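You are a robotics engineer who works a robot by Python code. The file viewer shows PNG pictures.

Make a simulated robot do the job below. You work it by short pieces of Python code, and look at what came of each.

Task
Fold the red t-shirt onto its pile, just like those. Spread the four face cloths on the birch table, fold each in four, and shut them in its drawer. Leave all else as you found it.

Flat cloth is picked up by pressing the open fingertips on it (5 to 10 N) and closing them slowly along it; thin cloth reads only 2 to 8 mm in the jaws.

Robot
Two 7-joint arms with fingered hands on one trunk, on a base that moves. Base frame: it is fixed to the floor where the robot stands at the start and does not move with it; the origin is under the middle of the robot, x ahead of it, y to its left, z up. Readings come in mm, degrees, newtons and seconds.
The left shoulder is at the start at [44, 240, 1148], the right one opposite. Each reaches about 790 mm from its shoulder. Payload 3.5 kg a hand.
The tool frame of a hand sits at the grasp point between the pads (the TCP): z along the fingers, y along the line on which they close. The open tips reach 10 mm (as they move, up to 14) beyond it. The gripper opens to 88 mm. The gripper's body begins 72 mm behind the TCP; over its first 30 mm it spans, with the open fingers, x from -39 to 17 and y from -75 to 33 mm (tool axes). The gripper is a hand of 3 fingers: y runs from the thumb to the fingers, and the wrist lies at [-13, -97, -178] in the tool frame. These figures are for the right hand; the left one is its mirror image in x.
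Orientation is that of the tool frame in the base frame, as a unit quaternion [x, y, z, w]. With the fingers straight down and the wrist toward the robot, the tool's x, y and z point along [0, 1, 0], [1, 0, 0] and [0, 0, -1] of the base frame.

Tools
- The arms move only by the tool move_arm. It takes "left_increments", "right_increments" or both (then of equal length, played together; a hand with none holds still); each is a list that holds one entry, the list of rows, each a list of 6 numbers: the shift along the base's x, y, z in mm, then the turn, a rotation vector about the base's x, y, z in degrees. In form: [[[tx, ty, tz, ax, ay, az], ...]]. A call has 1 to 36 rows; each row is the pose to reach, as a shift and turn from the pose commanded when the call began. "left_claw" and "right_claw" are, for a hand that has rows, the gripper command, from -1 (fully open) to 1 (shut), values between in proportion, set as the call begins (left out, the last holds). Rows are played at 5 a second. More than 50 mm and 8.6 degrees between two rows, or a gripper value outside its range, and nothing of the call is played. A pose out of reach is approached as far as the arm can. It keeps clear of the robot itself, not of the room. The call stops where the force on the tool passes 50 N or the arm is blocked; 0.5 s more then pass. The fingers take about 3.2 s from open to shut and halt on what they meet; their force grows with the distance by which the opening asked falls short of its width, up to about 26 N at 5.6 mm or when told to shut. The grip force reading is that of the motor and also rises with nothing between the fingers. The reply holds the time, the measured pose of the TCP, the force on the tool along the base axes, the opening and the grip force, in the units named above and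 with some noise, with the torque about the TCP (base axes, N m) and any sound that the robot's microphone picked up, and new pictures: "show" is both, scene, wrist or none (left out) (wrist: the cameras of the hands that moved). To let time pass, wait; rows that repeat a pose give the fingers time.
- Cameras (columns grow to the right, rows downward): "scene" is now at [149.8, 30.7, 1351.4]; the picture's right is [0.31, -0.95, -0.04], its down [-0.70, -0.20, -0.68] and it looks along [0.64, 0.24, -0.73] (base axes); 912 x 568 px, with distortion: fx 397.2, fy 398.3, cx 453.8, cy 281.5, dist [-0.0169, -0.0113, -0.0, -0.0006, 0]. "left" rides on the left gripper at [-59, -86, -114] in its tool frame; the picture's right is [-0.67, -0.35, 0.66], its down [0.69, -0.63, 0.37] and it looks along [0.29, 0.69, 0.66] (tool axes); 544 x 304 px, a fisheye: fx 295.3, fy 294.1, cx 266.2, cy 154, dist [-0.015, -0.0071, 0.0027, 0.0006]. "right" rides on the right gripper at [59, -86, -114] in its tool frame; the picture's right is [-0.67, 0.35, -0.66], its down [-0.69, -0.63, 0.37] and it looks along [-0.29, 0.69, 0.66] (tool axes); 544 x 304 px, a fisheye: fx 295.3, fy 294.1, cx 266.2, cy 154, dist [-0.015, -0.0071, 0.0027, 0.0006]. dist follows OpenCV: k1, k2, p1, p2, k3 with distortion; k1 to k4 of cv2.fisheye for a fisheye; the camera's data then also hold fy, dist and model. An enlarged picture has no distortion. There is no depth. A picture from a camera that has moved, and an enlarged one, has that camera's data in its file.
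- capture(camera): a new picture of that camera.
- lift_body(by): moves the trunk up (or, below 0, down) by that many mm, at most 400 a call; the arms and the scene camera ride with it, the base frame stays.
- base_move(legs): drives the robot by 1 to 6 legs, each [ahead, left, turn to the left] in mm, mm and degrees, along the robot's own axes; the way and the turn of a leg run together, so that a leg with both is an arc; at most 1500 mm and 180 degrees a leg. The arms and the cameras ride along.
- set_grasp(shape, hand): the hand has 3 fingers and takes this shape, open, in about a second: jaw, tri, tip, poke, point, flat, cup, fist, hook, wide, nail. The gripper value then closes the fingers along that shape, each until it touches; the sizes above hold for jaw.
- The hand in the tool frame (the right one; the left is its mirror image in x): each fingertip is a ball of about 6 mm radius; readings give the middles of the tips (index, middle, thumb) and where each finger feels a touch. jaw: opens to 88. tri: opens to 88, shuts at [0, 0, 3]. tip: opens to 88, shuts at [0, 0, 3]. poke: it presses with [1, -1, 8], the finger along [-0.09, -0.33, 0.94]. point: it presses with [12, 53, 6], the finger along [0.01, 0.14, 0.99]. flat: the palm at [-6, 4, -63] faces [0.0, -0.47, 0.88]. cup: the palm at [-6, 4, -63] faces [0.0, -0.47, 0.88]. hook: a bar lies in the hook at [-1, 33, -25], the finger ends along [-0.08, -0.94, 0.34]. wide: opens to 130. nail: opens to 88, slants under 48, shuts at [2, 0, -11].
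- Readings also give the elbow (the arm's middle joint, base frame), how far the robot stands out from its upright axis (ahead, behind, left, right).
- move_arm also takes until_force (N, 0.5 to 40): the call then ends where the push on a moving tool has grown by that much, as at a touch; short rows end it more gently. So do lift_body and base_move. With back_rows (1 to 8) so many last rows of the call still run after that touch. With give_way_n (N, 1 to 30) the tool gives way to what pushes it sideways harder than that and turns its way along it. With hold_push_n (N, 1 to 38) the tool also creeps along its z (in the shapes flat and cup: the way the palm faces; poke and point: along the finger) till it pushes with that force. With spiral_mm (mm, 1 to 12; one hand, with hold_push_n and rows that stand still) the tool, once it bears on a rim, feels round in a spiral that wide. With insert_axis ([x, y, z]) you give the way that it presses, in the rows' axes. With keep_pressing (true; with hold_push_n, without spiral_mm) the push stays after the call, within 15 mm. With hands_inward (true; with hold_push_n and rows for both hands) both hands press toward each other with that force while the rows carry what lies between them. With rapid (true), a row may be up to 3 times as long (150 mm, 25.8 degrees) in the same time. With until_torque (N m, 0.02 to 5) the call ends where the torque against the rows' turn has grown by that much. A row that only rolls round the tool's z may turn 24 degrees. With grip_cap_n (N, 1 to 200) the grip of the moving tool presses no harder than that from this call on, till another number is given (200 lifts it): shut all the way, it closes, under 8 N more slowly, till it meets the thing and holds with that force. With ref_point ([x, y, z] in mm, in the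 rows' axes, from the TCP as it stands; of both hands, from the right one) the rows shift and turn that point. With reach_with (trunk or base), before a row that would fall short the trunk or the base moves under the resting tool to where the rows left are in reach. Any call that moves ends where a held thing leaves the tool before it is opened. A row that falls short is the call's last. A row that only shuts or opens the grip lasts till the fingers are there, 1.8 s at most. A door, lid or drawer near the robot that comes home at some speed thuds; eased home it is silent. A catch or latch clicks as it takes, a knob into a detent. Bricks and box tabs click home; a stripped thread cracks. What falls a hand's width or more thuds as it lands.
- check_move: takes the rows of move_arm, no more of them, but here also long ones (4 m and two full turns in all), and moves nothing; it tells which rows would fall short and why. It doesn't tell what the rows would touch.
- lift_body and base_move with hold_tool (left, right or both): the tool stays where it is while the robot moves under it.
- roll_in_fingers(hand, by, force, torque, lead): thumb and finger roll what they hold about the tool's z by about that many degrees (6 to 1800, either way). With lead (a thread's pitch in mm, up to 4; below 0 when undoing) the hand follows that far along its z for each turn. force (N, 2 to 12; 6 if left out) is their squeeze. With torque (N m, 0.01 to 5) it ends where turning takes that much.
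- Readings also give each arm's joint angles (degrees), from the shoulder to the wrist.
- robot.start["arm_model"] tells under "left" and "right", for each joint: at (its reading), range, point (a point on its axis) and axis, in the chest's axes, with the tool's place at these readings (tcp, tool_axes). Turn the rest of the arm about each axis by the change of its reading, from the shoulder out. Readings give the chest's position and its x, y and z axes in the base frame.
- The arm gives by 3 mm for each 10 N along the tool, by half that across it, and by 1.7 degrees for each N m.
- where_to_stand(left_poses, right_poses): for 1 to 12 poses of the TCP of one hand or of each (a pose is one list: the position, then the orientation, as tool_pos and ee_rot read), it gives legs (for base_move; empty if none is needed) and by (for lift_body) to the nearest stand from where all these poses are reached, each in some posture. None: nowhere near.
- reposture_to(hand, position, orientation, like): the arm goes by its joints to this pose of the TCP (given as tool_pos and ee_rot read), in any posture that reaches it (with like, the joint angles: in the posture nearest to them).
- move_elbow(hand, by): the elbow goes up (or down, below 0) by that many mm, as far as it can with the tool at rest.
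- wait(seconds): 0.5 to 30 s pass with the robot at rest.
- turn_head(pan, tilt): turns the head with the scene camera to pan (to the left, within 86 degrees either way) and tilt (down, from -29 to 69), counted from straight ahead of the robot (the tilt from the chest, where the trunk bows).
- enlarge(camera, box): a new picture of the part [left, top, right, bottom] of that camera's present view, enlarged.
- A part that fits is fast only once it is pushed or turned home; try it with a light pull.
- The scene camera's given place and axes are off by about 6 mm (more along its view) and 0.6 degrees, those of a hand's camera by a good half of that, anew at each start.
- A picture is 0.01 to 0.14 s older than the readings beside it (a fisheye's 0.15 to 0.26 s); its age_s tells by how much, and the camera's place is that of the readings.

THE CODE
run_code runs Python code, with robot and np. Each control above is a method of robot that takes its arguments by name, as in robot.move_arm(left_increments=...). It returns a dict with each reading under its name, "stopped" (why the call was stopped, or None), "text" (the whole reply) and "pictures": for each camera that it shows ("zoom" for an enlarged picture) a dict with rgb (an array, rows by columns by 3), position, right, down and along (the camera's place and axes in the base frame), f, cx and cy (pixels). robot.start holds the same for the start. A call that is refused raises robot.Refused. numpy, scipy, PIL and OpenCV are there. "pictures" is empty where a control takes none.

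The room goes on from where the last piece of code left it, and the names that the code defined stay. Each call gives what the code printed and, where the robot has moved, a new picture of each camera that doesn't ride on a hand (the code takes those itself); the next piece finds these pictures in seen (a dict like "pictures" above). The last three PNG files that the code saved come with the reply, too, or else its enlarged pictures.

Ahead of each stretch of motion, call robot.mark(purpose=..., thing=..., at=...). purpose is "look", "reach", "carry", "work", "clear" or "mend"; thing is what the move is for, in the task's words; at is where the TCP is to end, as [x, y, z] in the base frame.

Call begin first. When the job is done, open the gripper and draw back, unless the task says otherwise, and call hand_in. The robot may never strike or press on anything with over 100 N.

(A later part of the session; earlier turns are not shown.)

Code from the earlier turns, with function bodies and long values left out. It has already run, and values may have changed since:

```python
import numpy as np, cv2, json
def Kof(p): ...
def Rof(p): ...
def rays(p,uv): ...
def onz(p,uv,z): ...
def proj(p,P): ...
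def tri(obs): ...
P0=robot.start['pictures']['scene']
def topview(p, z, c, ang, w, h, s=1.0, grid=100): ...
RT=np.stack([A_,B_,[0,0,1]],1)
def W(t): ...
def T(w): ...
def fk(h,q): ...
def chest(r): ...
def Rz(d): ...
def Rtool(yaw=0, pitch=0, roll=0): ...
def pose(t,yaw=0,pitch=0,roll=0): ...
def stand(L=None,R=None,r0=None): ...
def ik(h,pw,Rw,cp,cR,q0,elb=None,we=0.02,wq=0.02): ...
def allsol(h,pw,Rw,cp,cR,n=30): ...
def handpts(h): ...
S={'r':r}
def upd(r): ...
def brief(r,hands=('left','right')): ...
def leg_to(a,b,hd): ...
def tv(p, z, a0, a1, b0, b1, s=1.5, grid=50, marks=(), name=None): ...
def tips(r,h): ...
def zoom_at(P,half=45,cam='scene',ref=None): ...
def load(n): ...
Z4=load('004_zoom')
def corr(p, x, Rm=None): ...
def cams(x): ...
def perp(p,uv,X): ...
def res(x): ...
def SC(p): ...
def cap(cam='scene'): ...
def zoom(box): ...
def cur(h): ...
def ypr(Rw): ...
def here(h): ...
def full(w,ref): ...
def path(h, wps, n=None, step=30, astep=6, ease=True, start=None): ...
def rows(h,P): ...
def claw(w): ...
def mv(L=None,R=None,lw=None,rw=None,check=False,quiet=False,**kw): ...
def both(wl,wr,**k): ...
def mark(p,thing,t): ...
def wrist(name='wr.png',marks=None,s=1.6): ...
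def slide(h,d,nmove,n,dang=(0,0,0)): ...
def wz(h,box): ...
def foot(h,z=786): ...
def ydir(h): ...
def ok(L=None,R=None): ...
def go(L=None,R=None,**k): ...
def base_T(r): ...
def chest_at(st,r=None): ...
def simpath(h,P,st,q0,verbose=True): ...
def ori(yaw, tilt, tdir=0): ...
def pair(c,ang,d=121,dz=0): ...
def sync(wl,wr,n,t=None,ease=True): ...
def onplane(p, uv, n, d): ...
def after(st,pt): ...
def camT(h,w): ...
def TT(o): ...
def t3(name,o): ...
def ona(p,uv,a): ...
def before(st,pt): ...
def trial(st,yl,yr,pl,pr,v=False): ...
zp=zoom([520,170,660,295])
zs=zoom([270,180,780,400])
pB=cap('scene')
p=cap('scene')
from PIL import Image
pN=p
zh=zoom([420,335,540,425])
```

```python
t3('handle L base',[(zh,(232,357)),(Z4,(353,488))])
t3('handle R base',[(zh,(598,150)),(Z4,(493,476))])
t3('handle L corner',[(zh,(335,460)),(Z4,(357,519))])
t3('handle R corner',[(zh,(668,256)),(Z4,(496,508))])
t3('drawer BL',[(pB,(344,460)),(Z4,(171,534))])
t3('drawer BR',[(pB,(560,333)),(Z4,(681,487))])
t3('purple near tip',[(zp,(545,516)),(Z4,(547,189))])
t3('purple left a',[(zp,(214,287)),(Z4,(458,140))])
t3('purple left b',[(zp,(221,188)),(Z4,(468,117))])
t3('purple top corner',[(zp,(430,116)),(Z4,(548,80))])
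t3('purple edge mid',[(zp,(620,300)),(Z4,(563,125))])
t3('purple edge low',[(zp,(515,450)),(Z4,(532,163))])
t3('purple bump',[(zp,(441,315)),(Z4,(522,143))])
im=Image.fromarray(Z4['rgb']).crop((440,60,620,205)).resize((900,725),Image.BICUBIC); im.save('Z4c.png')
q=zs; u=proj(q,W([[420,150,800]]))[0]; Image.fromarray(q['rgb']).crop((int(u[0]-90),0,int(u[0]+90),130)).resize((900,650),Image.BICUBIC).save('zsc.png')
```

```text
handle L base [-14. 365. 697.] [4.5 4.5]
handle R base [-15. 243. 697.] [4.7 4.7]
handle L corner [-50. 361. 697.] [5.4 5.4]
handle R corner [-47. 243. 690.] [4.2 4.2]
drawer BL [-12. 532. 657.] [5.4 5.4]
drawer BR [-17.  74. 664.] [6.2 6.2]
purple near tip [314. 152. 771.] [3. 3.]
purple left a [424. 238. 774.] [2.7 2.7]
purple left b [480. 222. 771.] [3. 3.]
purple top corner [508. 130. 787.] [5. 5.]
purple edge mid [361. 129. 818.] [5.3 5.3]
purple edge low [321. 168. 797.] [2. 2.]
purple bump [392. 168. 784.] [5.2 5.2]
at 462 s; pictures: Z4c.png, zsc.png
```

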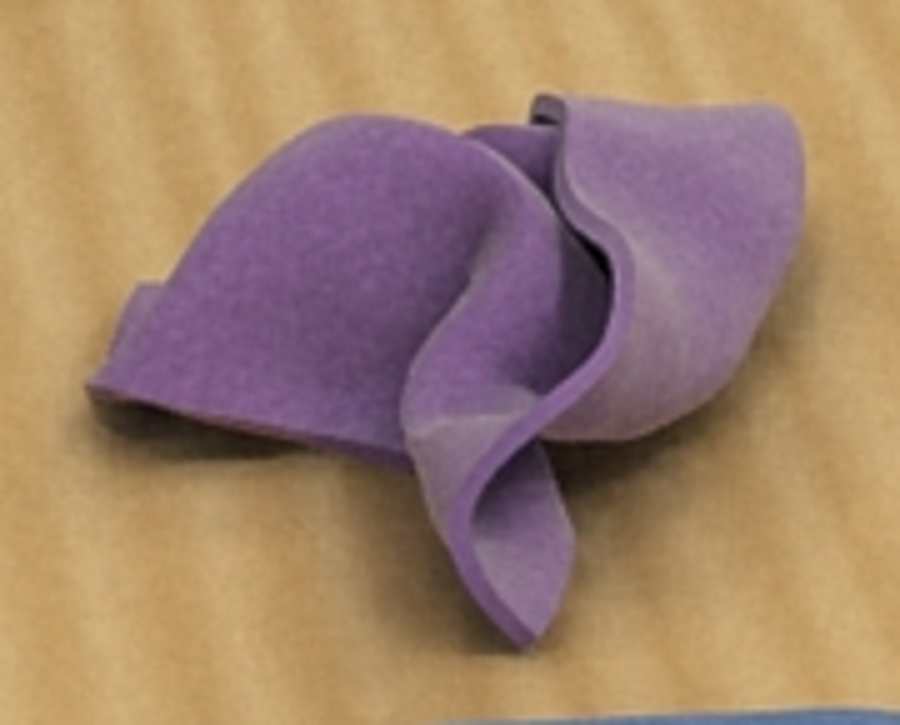

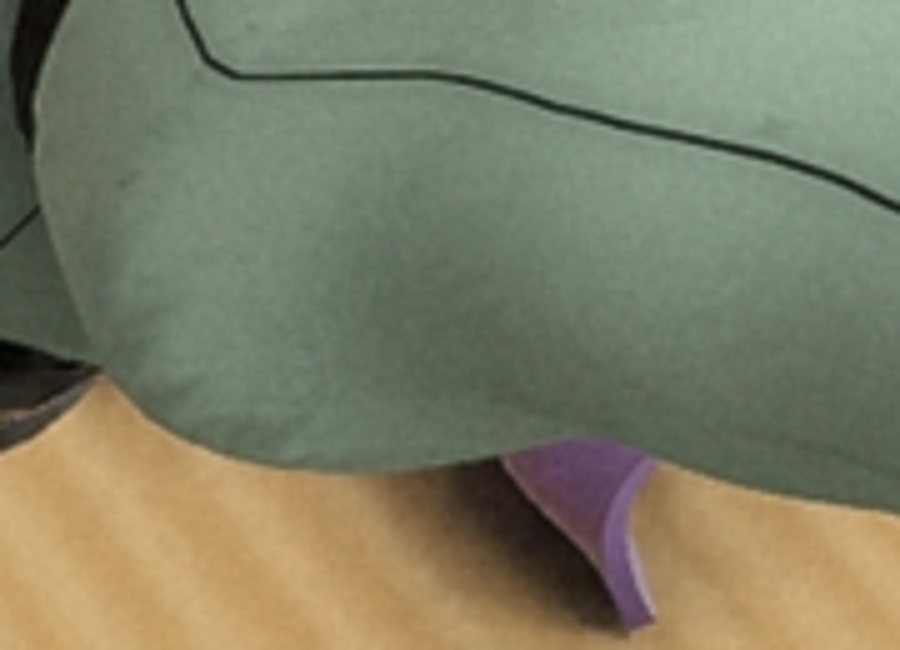

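```python
im=Image.fromarray(zp['rgb']).crop((190,100,480,390)).resize((870,870),Image.BICUBIC); 
a_=np.array(im).astype(float); a_=np.clip((a_/255)**0.7*255,0,255).astype(np.uint8); Image.fromarray(a_).save('c1.png')
im=Image.fromarray(zp['rgb']).crop((400,280,660,540)).resize((870,870),Image.BICUBIC); 
a_=np.array(im).astype(float); a_=np.clip((a_/255)**0.7*255,0,255).astype(np.uint8); Image.fromarray(a_).save('c2.png')
tv(zp,786,280,560,20,290,s=3,grid=20,name='c3.png');
```

```text
at 462 s; pictures: c1.png, c2.png, c3.png
```

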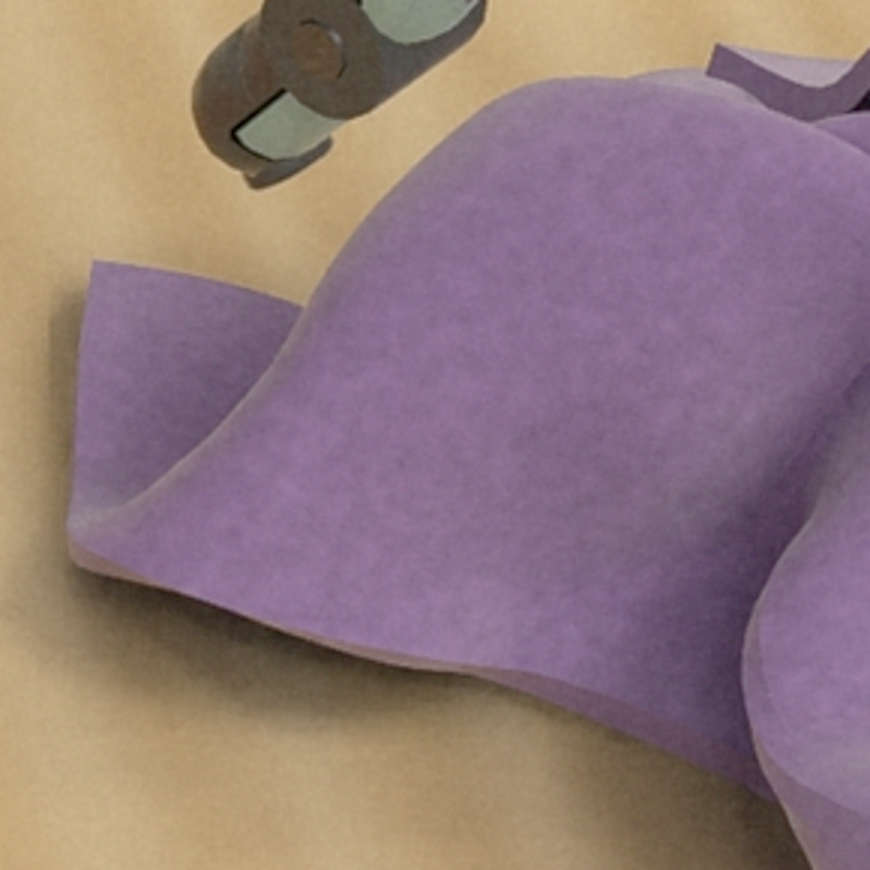

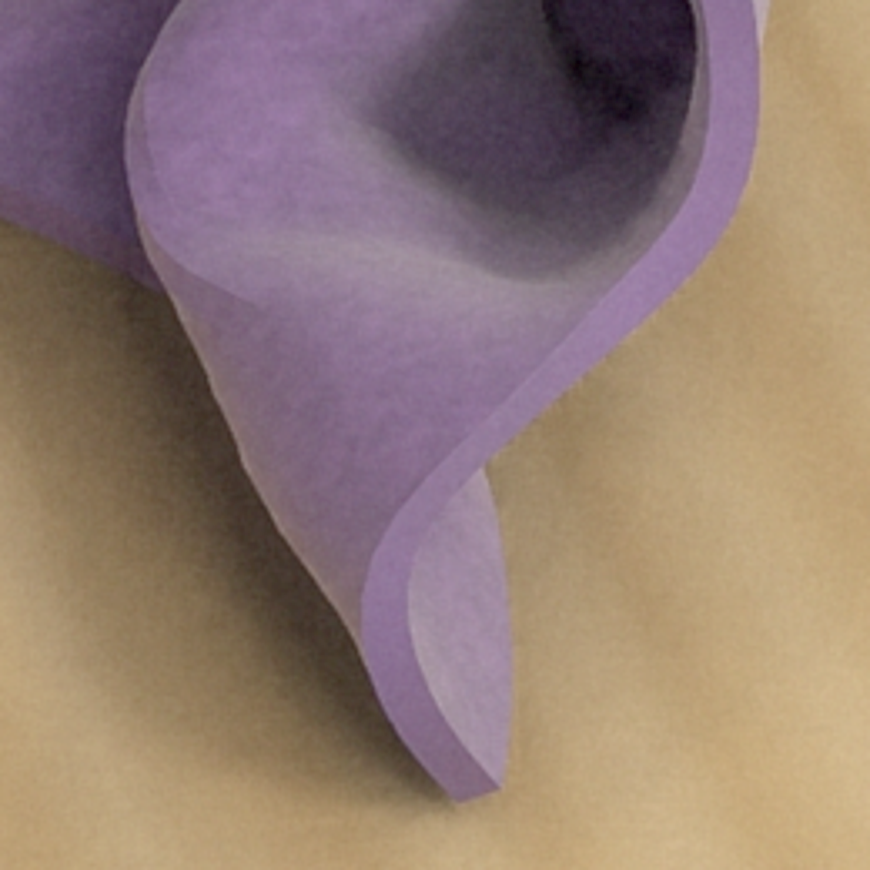

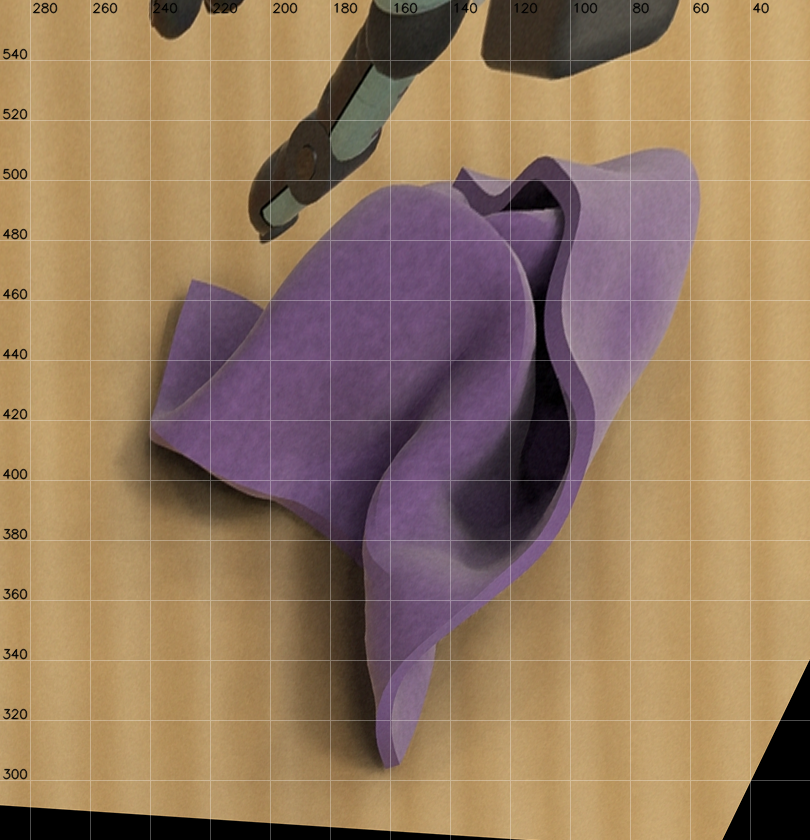

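```python
BOT=np.array([-8,-130.])
def segd(p,q,x):
    d=q-p; t=np.clip((x-p)@d/(d@d),0,1); return np.linalg.norm(p+t*d-x)
for st in [(-310,480,-25),(-300,470,-22),(-310,450,-25)]:
    print('stand',st)
    l0=here('left'); r0=here('right')
    l0=np.r_[after(st,l0),l0[3]+st[2],l0[4:]]; r0=np.r_[after(st,r0),r0[3]+st[2],r0[4:]]
    PL=path('left',[[440,225,880,-65,12,0],[448,213,793,-65,10,0]],n=8,start=l0)
    PR=path('right',[[315,160,880,-20,8,0],[326,156,793,-20,5,0]],n=8,start=r0)
    for h,P in (('left',PL),('right',PR)):
        o=simpath(h,P,st,S['r'][h+'_joint angles'],verbose=False)
        for i in (0,3,5,7):
            q,e,er,el=o[i]; print(h,P[i].round(),round(e,1),round(er,1),q.round(),el.round(), 'bottle',round(np.linalg.norm(el[:2]-BOT)))
    print(camT('left',PL[-1]).round(),camT('right',PR[-1]).round())
print([ (j['range']) for j in robot.start['arm_model']['right']['joints']] if 'joints' in robot.start['arm_model']['right'] else robot.start['arm_model']['right'])
```

```text
stand (-310, 480, -25)
left [349. 337. 905. -49.   9.   0.] 0.0 0.0 [ 87.  63. -58.  98.  82. -67.  54.] [ 194.  712. 1035.] bottle 866
left [427. 242. 891. -63.  12.   0.] 0.0 0.0 [ 92.  38. -52.  53.  97. -59.   6.] [ 196.  584. 1010.] bottle 743
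left [444. 218. 858. -65.  12.   0.] 0.1 0.0 [ 95.  27. -48.  30. 101. -57. -13.] [ 178.  524. 1008.] bottle 680
left [448. 213. 793. -65.  10.   0.] 6.4 0.7 [ 95.  18. -48.  11. 106. -51. -29.] [156. 484. 996.] bottle 635
right [213.  83. 905.  -8.   8.  -0.] 0.0 0.0 [ 90.  62. -62. 103.  79. -74.  71.] [-158.  -53. 1043.] bottle 168
right [302. 154. 890. -19.   8.  -0.] 0.0 0.0 [ 98.  39. -67.  82.  72. -83.  87.] [ -60.   29. 1034.] bottle 167
right [322. 160. 855. -20.   7.   0.] 0.0 0.0 [ 97.  34. -69.  74.  69. -79.  85.] [ -46.   50. 1017.] bottle 184
right [326. 156. 793. -20.   5.   0.] 0.0 0.0 [ 93.  30. -71.  67.  65. -72.  82.] [-43.  61. 988.] bottle 195
[350. 283. 890.] [256. 244. 899.]
stand (-300, 470, -22)
left [360. 356. 905. -47.   9.   0.] 0.0 0.0 [ 87.  63. -58.  99.  82. -67.  55.] [ 192.  725. 1035.] bottle 878
left [427. 246. 891. -63.  12.   0.] 0.0 0.0 [ 93.  36. -53.  54.  96. -59.   7.] [ 198.  590. 1010.] bottle 749
left [444. 219. 860. -65.  12.   0.] 0.0 0.0 [ 96.  24. -49.  31. 101. -57. -11.] [ 181.  528. 1007.] bottle 684
left [448. 213. 793. -65.  10.   0.] 5.8 0.6 [ 96.  15. -48.  11. 106. -51. -29.] [157. 484. 996.] bottle 636
right [239.  97. 904.  -6.   8.  -0.] 0.0 0.0 [ 90.  63. -62. 104.  79. -75.  72.] [-124.  -57. 1044.] bottle 137
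right [309. 157. 887. -19.   8.  -0.] 0.0 0.0 [ 97.  43. -67.  87.  73. -87.  92.] [ -40.   15. 1034.] bottle 148
right [323. 159. 847. -20.   7.   0.] 0.0 0.0 [ 94.  39. -69.  81.  68. -82.  91.] [ -31.   28. 1014.] bottle 160
right [326. 156. 793. -20.   5.   0.] 0.0 0.0 [ 90.  36. -71.  76.  64. -77.  88.] [-30.  36. 988.] bottle 168
[350. 283. 890.] [256. 244. 899.]
stand (-310, 450, -25)
left [349. 312. 905. -49.   9.   0.] 0.0 0.0 [ 87.  64. -58.  99.  82. -66.  54.] [ 193.  687. 1035.] bottle 841
left [429. 237. 889. -64.  12.   0.] 0.0 0.0 [ 90.  42. -51.  57.  98. -59.   5.] [ 199.  578. 1007.] bottle 738
left [445. 218. 854. -65.  12.   0.] 0.0 0.0 [ 91.  34. -50.  42. 101. -57.  -8.] [190. 536. 996.] bottle 695
left [448. 213. 793. -65.  10.   0.] 0.0 0.0 [ 89.  26. -48.  28. 102. -53. -20.] [176. 503. 977.] bottle 660
right [212.  58. 905.  -8.   8.  -0.] 0.0 0.0 [ 90.  62. -62. 104.  79. -75.  72.] [-156.  -82. 1043.] bottle 156
right [299. 150. 891. -19.   8.  -0.] 0.0 0.0 [ 99.  37. -68.  83.  73. -86.  91.] [ -52.    8. 1036.] bottle 145
right [321. 160. 859. -20.   7.   0.] 0.0 0.0 [ 98.  31. -70.  74.  69. -82.  89.] [ -37.   33. 1020.] bottle 166
right [326. 156. 793. -20.   5.   0.] 0.0 0.0 [ 94.  27. -72.  67.  64. -75.  86.] [-35.  45. 988.] bottle 178
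[350. 283. 890.] [256. 244. 899.]
{'at': [122.83, 22.0, -123.42, 111.43, -141.4, 63.2, -64.25], 'range': [[-66.0, 170.0], [-23.0, 147.0], [-147.0, 147.0], [2.0, 144.0], [-164.0, 164.0], [-164.0, 164.0], [-172.0, 172.0]], 'point': [[37.3, -175.0, 0.6], [53.9, -233.4, 29.9], [129.5, -226.3, 78.9], [316.0, -190.4, 174.6], [344.9, -126.7, 108.9], [350.5, -11.0, -47.2], [389.4, -10.9, -86.0]], 'axis': [[-0.0004, -0.9559, 0.2938], [0.5441, -0.2468, -0.8019], [0.836, 0.0787, 0.543], [-0.4151, 0.738, 0.5321], [0.0286, 0.5951, -0.8031], [-0.196, -0.3736, -0.9066], [0.7085, 0.002, -0.7057]], 'slides': [False, False, False, False, False, False, False], 'tcp': [471.5, 2.1, -209.5], 'tool_axes': [[-0.0001, 1.0, 0.0028], [0.99, -0.0003, 0.1411], [0.1411, 0.0028, -0.99]]}
at 462 s; pictures: none, as the robot has not moved
```

```python
st=(-310,478,-26)
pl=before(st,[415,255,905]); pr=before(st,[295,150,905])
print(pl,pr)
L,R=both([[*pl,-62+26,11,0]],[[*pr,-20+26,8,0]])
mark('reach','purple face cloth',[415,255,905])
go(L,R,lw=36,rw=40)
r=upd(robot.base_move(legs=[leg_to(*st)])); brief(r)
upd(robot.turn_head(pan=-5,tilt=38))
w=wrist()
```

```text
[292. 804. 905.] [230. 658. 905.]
t 464.1 stopped None
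left T [292.2 804.  904.7] F [ 1.  -0.2 -0.4] w 36.7 gf 0.1 q [ 92.  46. -54.  64.  96. -61.  16.] elb [ -55. 1033. 1021.]
right T [230.4 659.2 904.7] F [ 0.3 -0.6 -1.6] w 40.0 gf 0.1 q [100.  39. -67.  83.  75. -85.  88.] elb [ -43.  389. 1048.]
base [-458.  690.    0.] -0.2 chest [-394.  691. 1038.] out [800.0, 260.0, 420.0, 360.0]
  > ["left joints allow a turn about the tool's z of: [40.0, -100.0]", "right joints allow a turn about the tool's z of: [80.0, -90.0]"]
t 466.5 stopped None
left T [408.7 250.6 905.4] F [ 0.7  0.4 -1.2] w 36.7 gf 0.1 q [ 92.  46. -54.  64.  96. -61.  17.] elb [ 199.  610. 1021.]
right T [289. 148. 905.] F [-0.1  1.3 -2.1] w 40.0 gf 0.0 q [100.  40. -67.  83.  75. -85.  88.] elb [ -76.   26. 1048.]
base [-312.  481.    0.] -26.4 chest [-257.  453. 1038.] out [800.0, 260.0, 420.0, 360.0]
at 468 s; pictures: scene, wr.png
```

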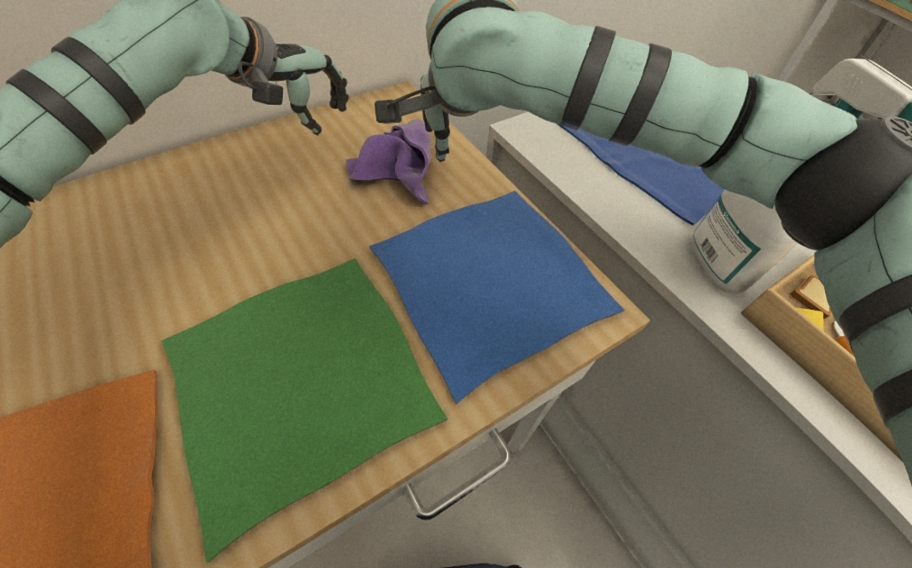

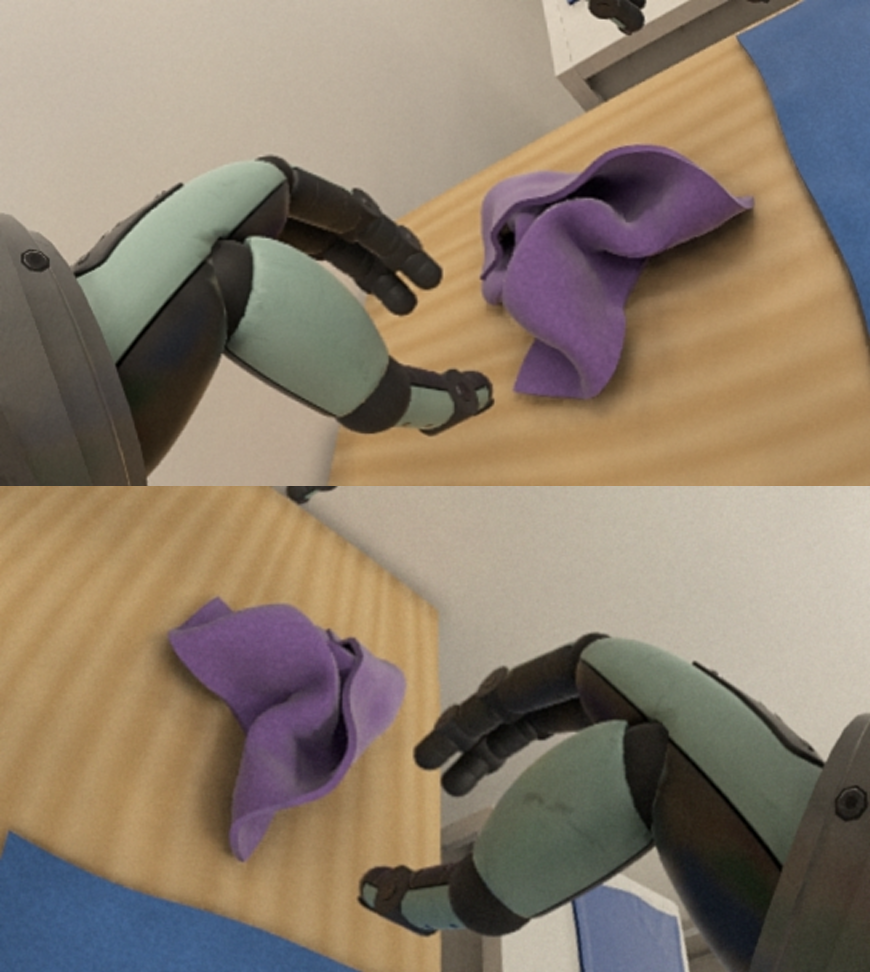

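```python
zl=wz('left',[285,75,485,265]); zr=wz('right',[85,55,285,245]); zs=zoom([330,105,450,215])
Image.fromarray(zl['rgb']).save('zl.png');Image.fromarray(zr['rgb']).save('zr.png');Image.fromarray(zs['rgb']).save('zs.png')
print(zl['rgb'].shape,zr['rgb'].shape,zs['rgb'].shape)
```

```text
(544, 544, 3) (544, 544, 3) (572, 912, 3)
at 468 s; pictures: zl.png, zr.png, zs.png
```

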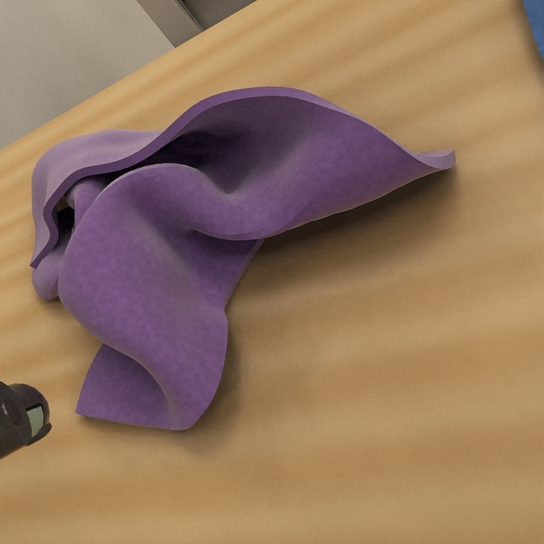

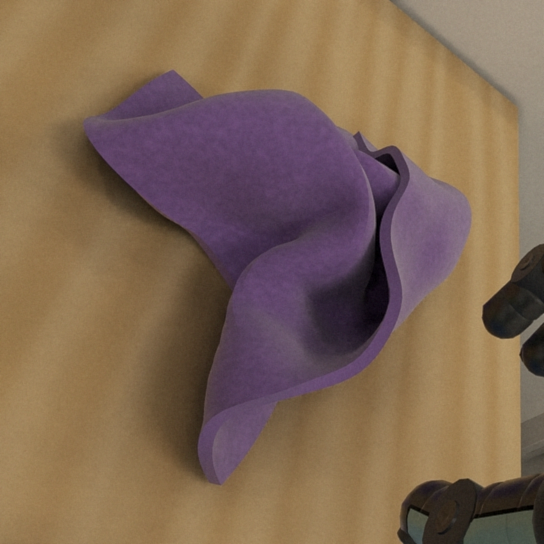

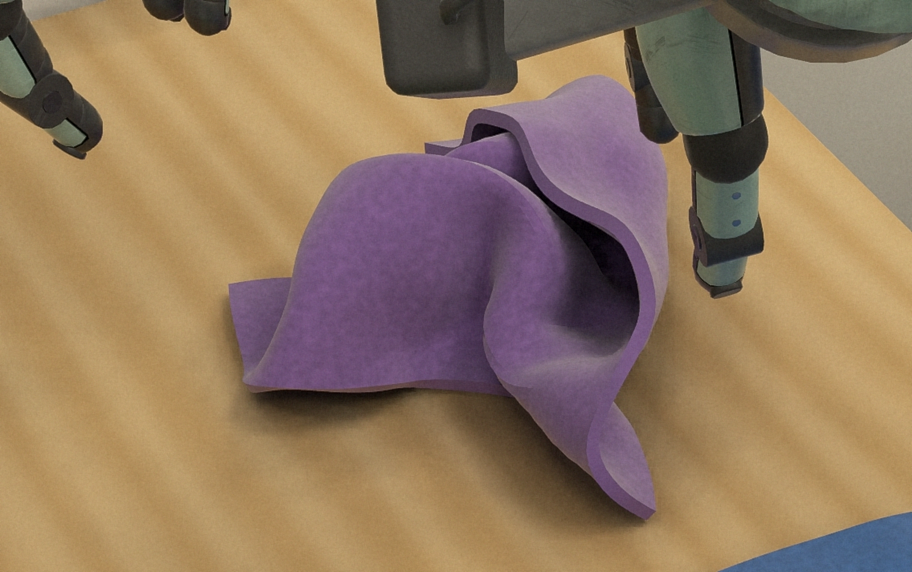

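```python
A=t3('A',[(zl,(454,158)),(zr,(219,483)),(zs,(650,515))])
D=t3('D',[(zl,(77,412)),(zr,(173,71)),(zs,(229,284))])
K=t3('kink',[(zl,(190,428)),(zr,(85,124)),(zs,(245,381))])
Bc=t3('B',[(zl,(32,266)),(zr,(358,134)),(zs,(426,147))])
E1=t3('edge1',[(zl,(415,155)),(zr,(207,432)),(zs,(595,440))])
E2=t3('edge2',[(zl,(300,94)),(zr,(350,370)),(zs,(645,300))])
t3('hump',[(zl,(75,230)),(zr,(290,95)),(zs,(400,155))])
t3('bump',[(zl,(220,236)),(zr,(236,288)),(zs,(486,335))])
print(T(onz(zr,[(277,402),(255,440),(219,483)],783)).round())
print(T(onz(zl,[(103,345),(77,412),(140,420)],785)).round())
tv(zl,786,280,560,20,290,s=2.5,grid=20,name='c1.png');tv(zr,786,280,560,20,290,s=2.5,grid=20,name='c2.png');
```

```text
A [307. 156. 782.] [1.  2.1 1.4]
D [468. 225. 785.] [0.2 0.4 0.2]
kink [411. 241. 792.] [0.4 0.7 0.7]
B [494. 140. 792.] [0.6 1.3 0.9]
edge1 [313. 171. 809.] [2.2 4.4 2.8]
edge2 [338. 140. 830.] [2.6 1.8 3. ]
hump [413. 188. 854.] [4.1 7.  7. ]
bump [380. 172. 800.] [5.3 9.2 4.1]
[[341. 142. 783.]
 [324. 146. 783.]
 [306. 154. 783.]]
[[453. 196. 785.]
 [467. 225. 785.]
 [436. 233. 785.]]
at 468 s; pictures: c1.png, c2.png
```

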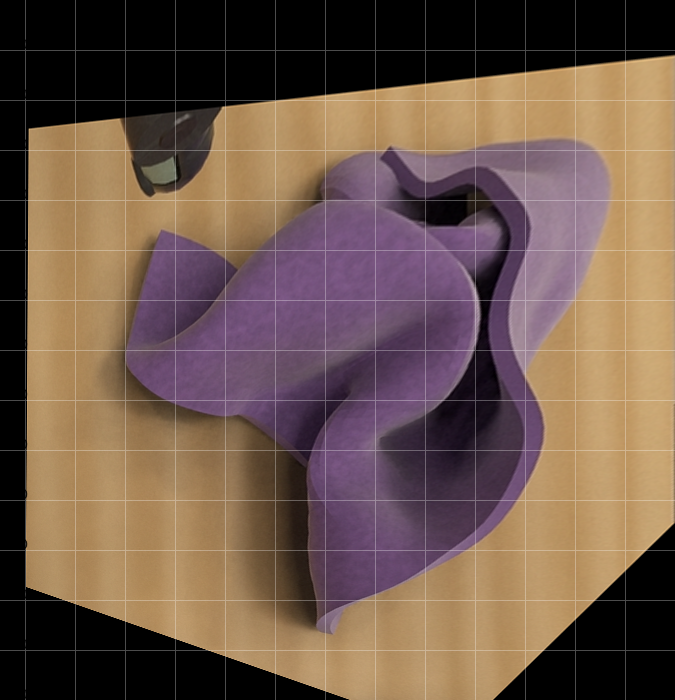

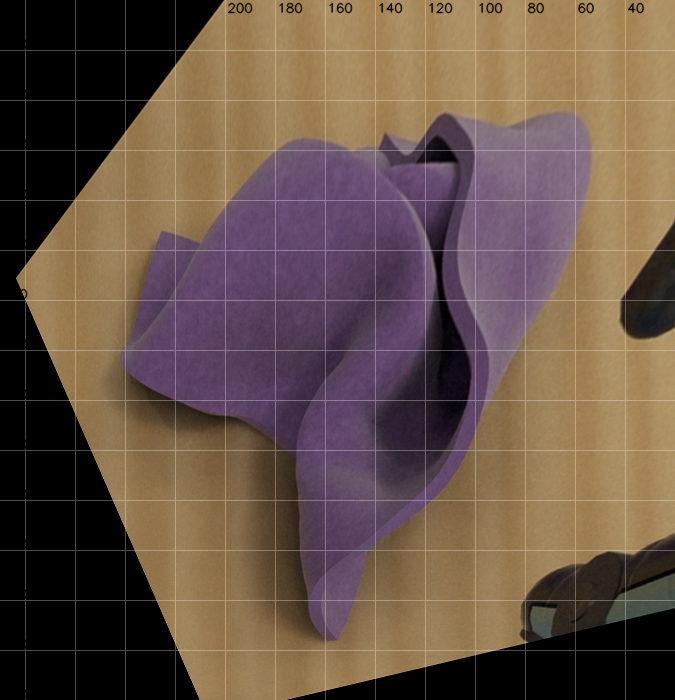

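```python
for yaw,tl,td in [(-64,10,10),(-64,12,0),(-64,8,-20)]:
    o=ori(yaw,tl,td); print(np.round(o,1))
    L=path('left',[[438,216,850,*o],[441,213,790,*o]],n=8)
    mv(L,None,check=True)
    Rm=Rtool(*o); tp=np.array([[-5,21,2],[9,21,3],[0,-21,1]])@Rm.T; print((tp@RT+[441,213,793]).round())
```

```text
[-64.2   2.7   9.6]
every row is in reach
[[446. 192. 791.]
 [459. 198. 793.]
 [432. 232. 791.]]
[-64.5   5.2  10.8]
every row is in reach
[[446. 192. 792.]
 [459. 198. 794.]
 [432. 232. 790.]]
[-64.3   5.7   5.6]
every row is in reach
[[446. 192. 793.]
 [458. 198. 793.]
 [432. 232. 790.]]
at 468 s; pictures: scene
```

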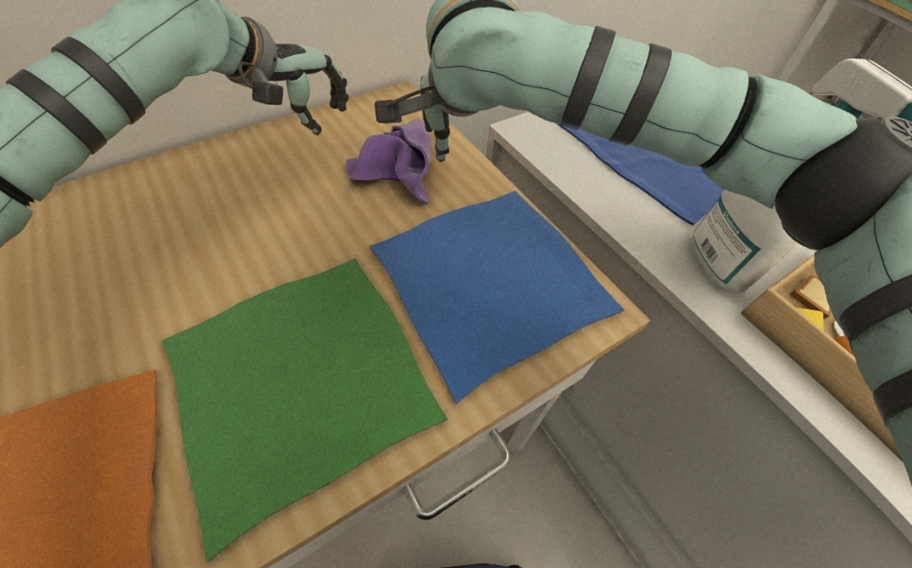

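```python
o=ori(-64,10,10)
mark('reach','purple face cloth',[441,213,795])
L=path('left',[[446,224,855,*o],[444,215,818,*o],[441,213,801,*o]],step=22)
go(L,None,lw=30)
w=wrist(marks=foot('left'))
```

```text
t 469.9 stopped None
left T [442.6 210.9 800.3] F [ 0.4 -0.4 -0.1] w 27.7 gf 0.0 q [ 96.  21. -56.  22.  91. -54.  -9.] elb [ 158.  486. 1001.]
base [-312.  481.    0.] -26.4 chest [-257.  452. 1038.] out [840.0, 260.0, 300.0, 360.0]
  > ["left joints allow a turn about the tool's z of: [0.0, 0.0]"]
at 470 s; pictures: scene, wr.png
```

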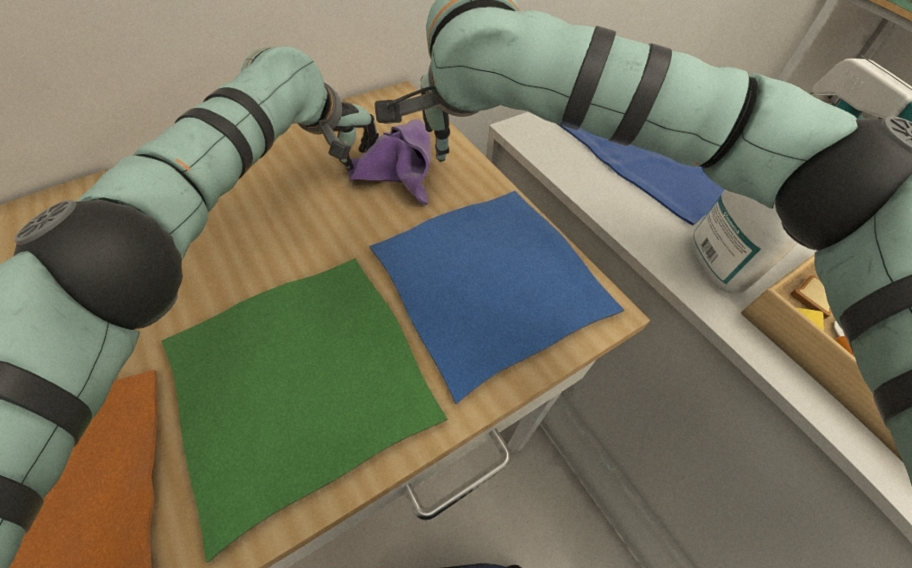

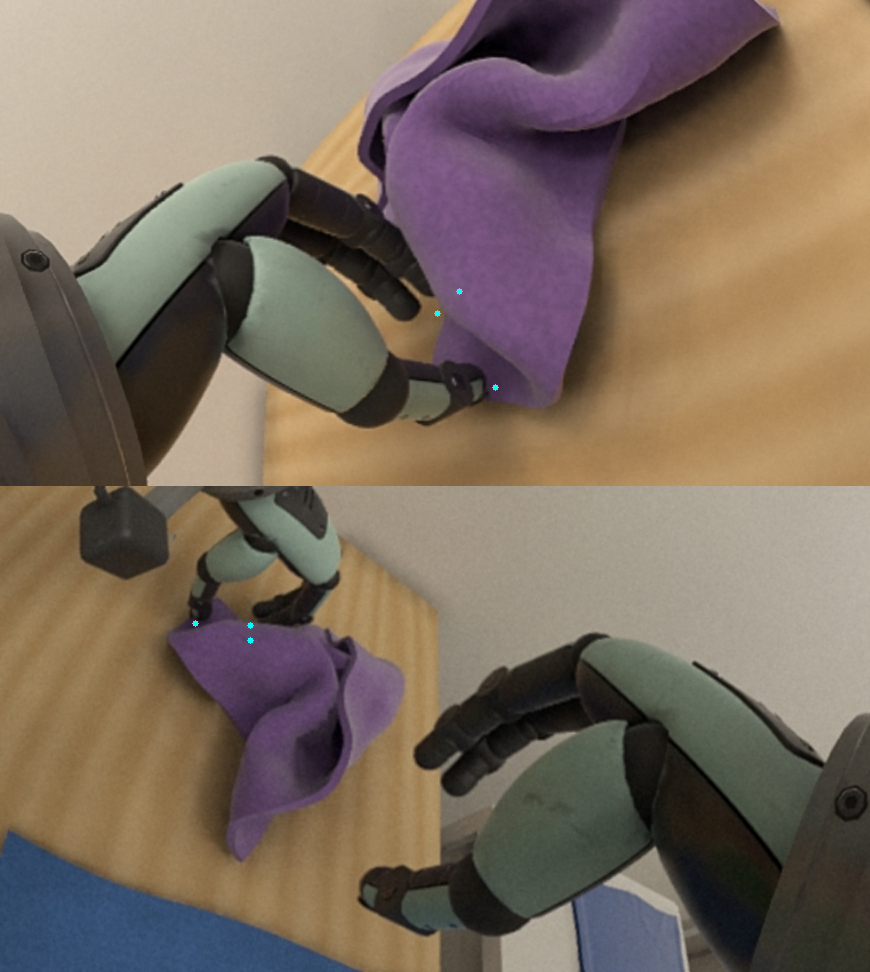

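```python
mv(slide('left',[-3,1,0],2,4),None,hold_push_n=6)
r=mv(slide('left',[0,0,0],1,8),None,lw=0,hold_push_n=6)
mark('work','purple face cloth',[445,290,850])
o=ori(-55,10,0)
go(path('left',[[440,222,820,*ori(-62,10,10)],[440,285,850,*o]],step=20),None)
w=wrist()
```

```text
t 471.1 stopped None
left T [441.  212.2 793.3] F [-1.5  1.3  3.2] w 28.8 gf 0.0 q [ 95.  21. -56.  22.  91. -54. -10.] elb [158. 488. 996.]
base [-312.  481.    0.] -26.4 chest [-258.  453. 1038.] out [840.0, 260.0, 300.0, 360.0]
  > ["left joints allow a turn about the tool's z of: [0.0, 0.0]"]
t 474.6 stopped None
left T [441.1 211.7 793.4] F [ 0.7 -0.4  5.6] w 0.0 gf 25.6 q [ 95.  20. -56.  22.  91. -53. -10.] elb [157. 485. 997.]
base [-312.  481.    0.] -26.4 chest [-259.  453. 1038.] out [830.0, 260.0, 300.0, 370.0]
  > ["left joints allow a turn about the tool's z of: [0.0, 0.0]"]
t 476.4 stopped None
left T [438.3 287.4 847.4] F [-0.1  0.2 -0.4] w 0.0 gf 3.6 q [ 88.  46. -58.  64.  82. -61.  25.] elb [ 198.  615. 1004.]
base [-312.  481.    0.] -26.4 chest [-257.  453. 1038.] out [790.0, 260.0, 420.0, 360.0]
  > ["left joints allow a turn about the tool's z of: [40.0, -90.0]"]
at 476 s; pictures: scene, wr.png
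```

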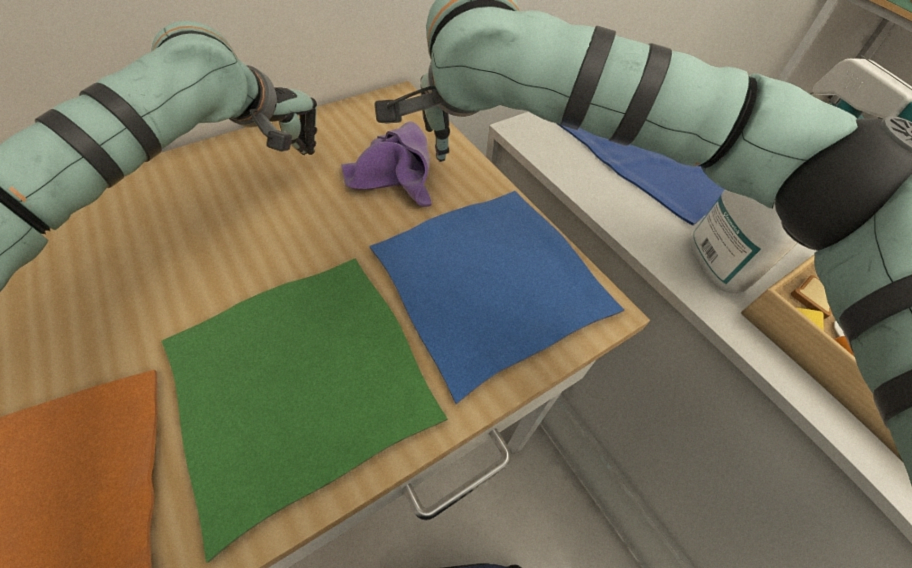

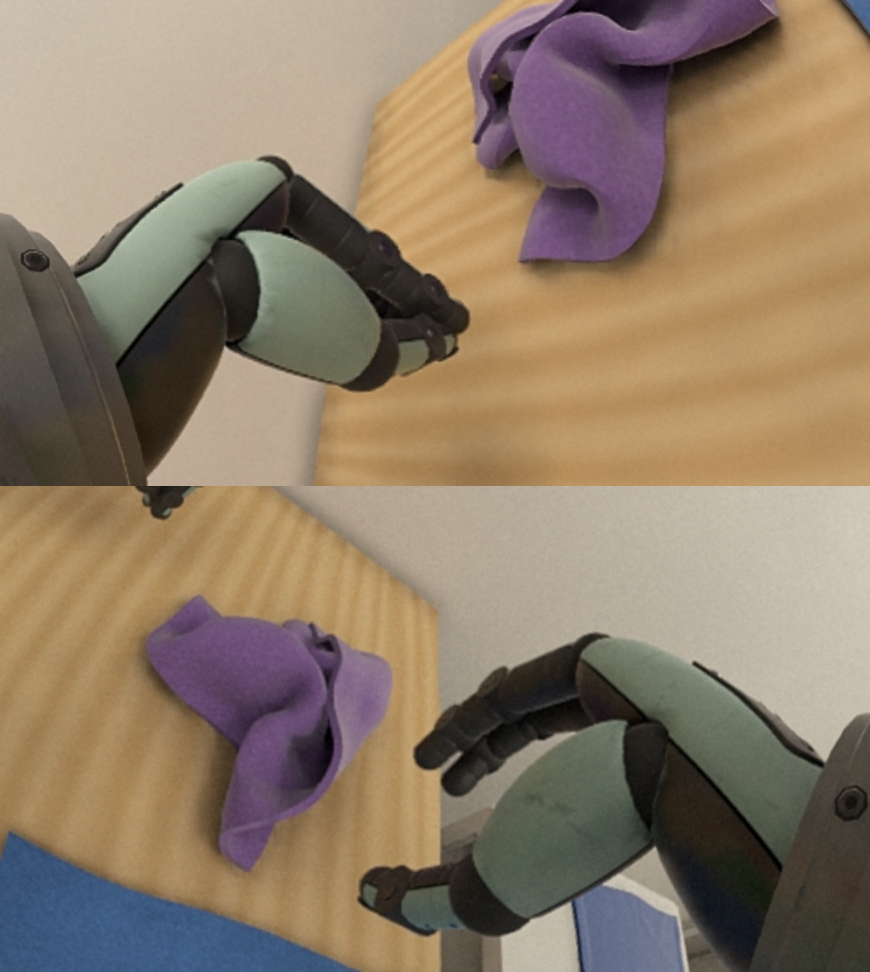

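```python
zl=wz('left',[280,0,480,190]); zr=wz('right',[75,55,275,245])
Image.fromarray(np.hstack([zl['rgb'],zr['rgb']])).save('zl.png')
tv(zl,785,380,520,150,290,s=5,grid=10,name='c1.png');
```

```text
at 476 s; pictures: zl.png, c1.png
```

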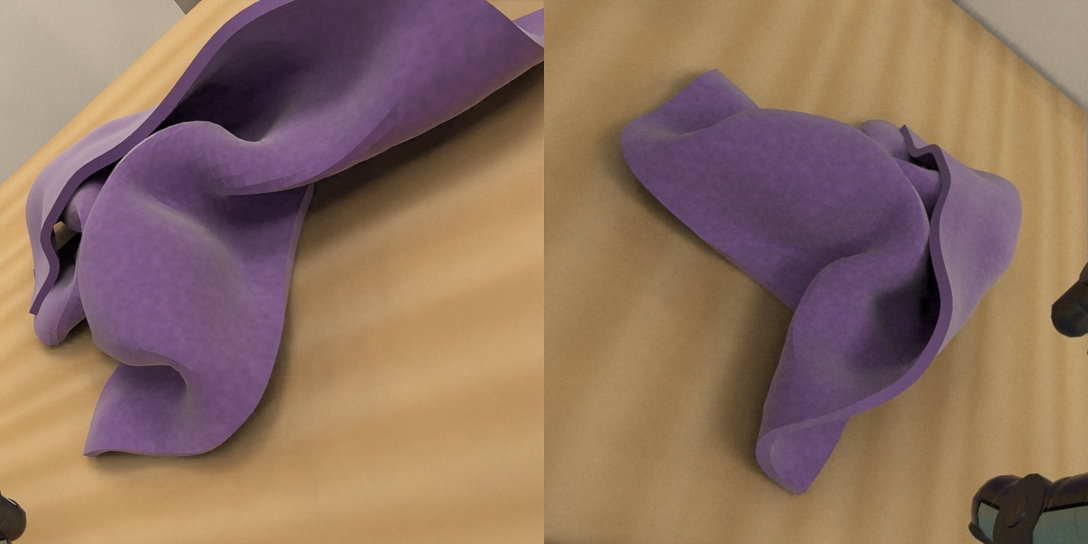

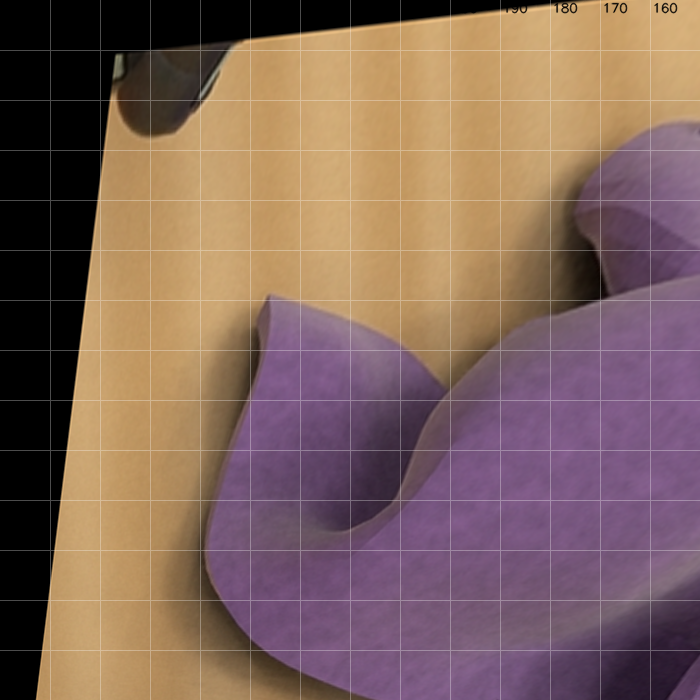

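```python
o=ori(-28,7,-100); print(np.round(o,1))
mark('mend','purple face cloth',[426,229,795])
L=path('left',[[430,242,835,*o],[426,230,812,*o],[426,229,801,*o]],step=16)
go(L,None,lw=37)
print(foot('left').round())
mv(slide('left',[0,0,0],1,4),None,hold_push_n=6)
w=wrist(marks=foot('left'))
```

```text
[-27.9   2.2  -6.7]
t 478.7 stopped None
left T [426.3 228.7 800.7] F [ 0.2 -0.4 -1.6] w 37.3 gf 0.0 q [ 92.  32. -63.  49.  75. -62.  59.] elb [182. 545. 991.]
base [-312.  481.    0.] -26.4 chest [-257.  452. 1037.] out [820.0, 260.0, 350.0, 370.0]
  > ["left joints allow a turn about the tool's z of: [40.0, -40.0]"]
[[446. 213. 786.]
 [453. 225. 786.]
 [404. 240. 786.]]
t 480.0 stopped None
left T [426.1 227.7 792.5] F [1.8 1.6 7.1] w 38.2 gf 0.1 q [ 91.  31. -63.  47.  74. -61.  58.] elb [181. 541. 987.]
base [-312.  481.    0.] -26.4 chest [-258.  453. 1038.] out [830.0, 260.0, 340.0, 360.0]
  > ["left joints allow a turn about the tool's z of: [30.0, -40.0]"]
at 480 s; pictures: scene, wr.png
```

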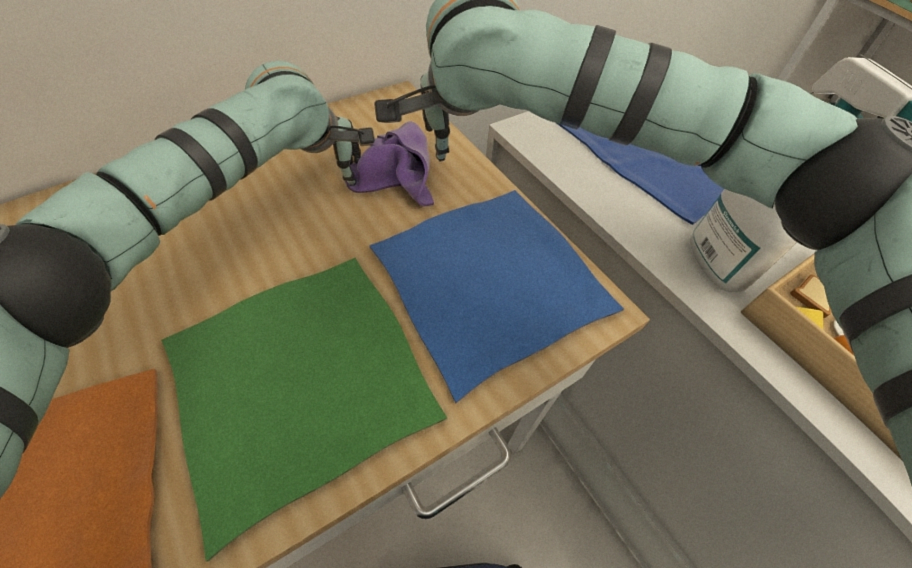

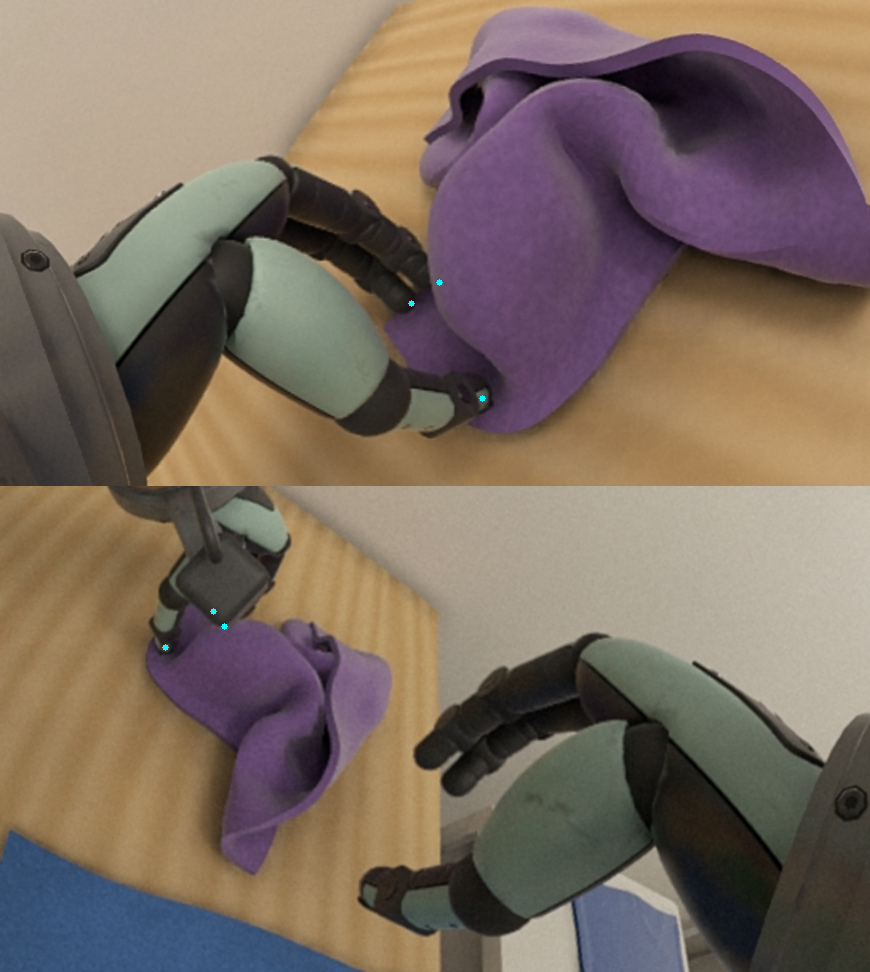

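```python
r=mv(slide('left',[0,0,0],1,8),None,lw=0,hold_push_n=6)
mark('work','purple face cloth',[430,270,850])
go(path('left',[[426,232,818,*ori(-28,7,-100)],[430,268,855,*ori(-24,8,-60)]],step=18),None)
w=wrist()
```

```text
t 483.4 stopped None
left T [425.5 227.7 792.9] F [ 0.3 -0.6  5.1] w 0.0 gf 25.7 q [ 91.  31. -63.  48.  74. -61.  58.] elb [181. 541. 986.]
base [-312.  481.    0.] -26.4 chest [-258.  453. 1037.] out [810.0, 260.0, 340.0, 360.0]
  > ["left joints allow a turn about the tool's z of: [30.0, -40.0]"]
t 484.9 stopped None
left T [430.  268.7 851.8] F [-0.6 -0.2 -1.1] w 0.0 gf 26.1 q [ 91.  43. -62.  66.  71. -71.  72.] elb [ 197.  597. 1010.]
base [-312.  481.    0.] -26.4 chest [-257.  453. 1037.] out [790.0, 260.0, 400.0, 360.0]
  > ["left joints allow a turn about the tool's z of: [60.0, -60.0]"]
at 485 s; pictures: scene, wr.png
```

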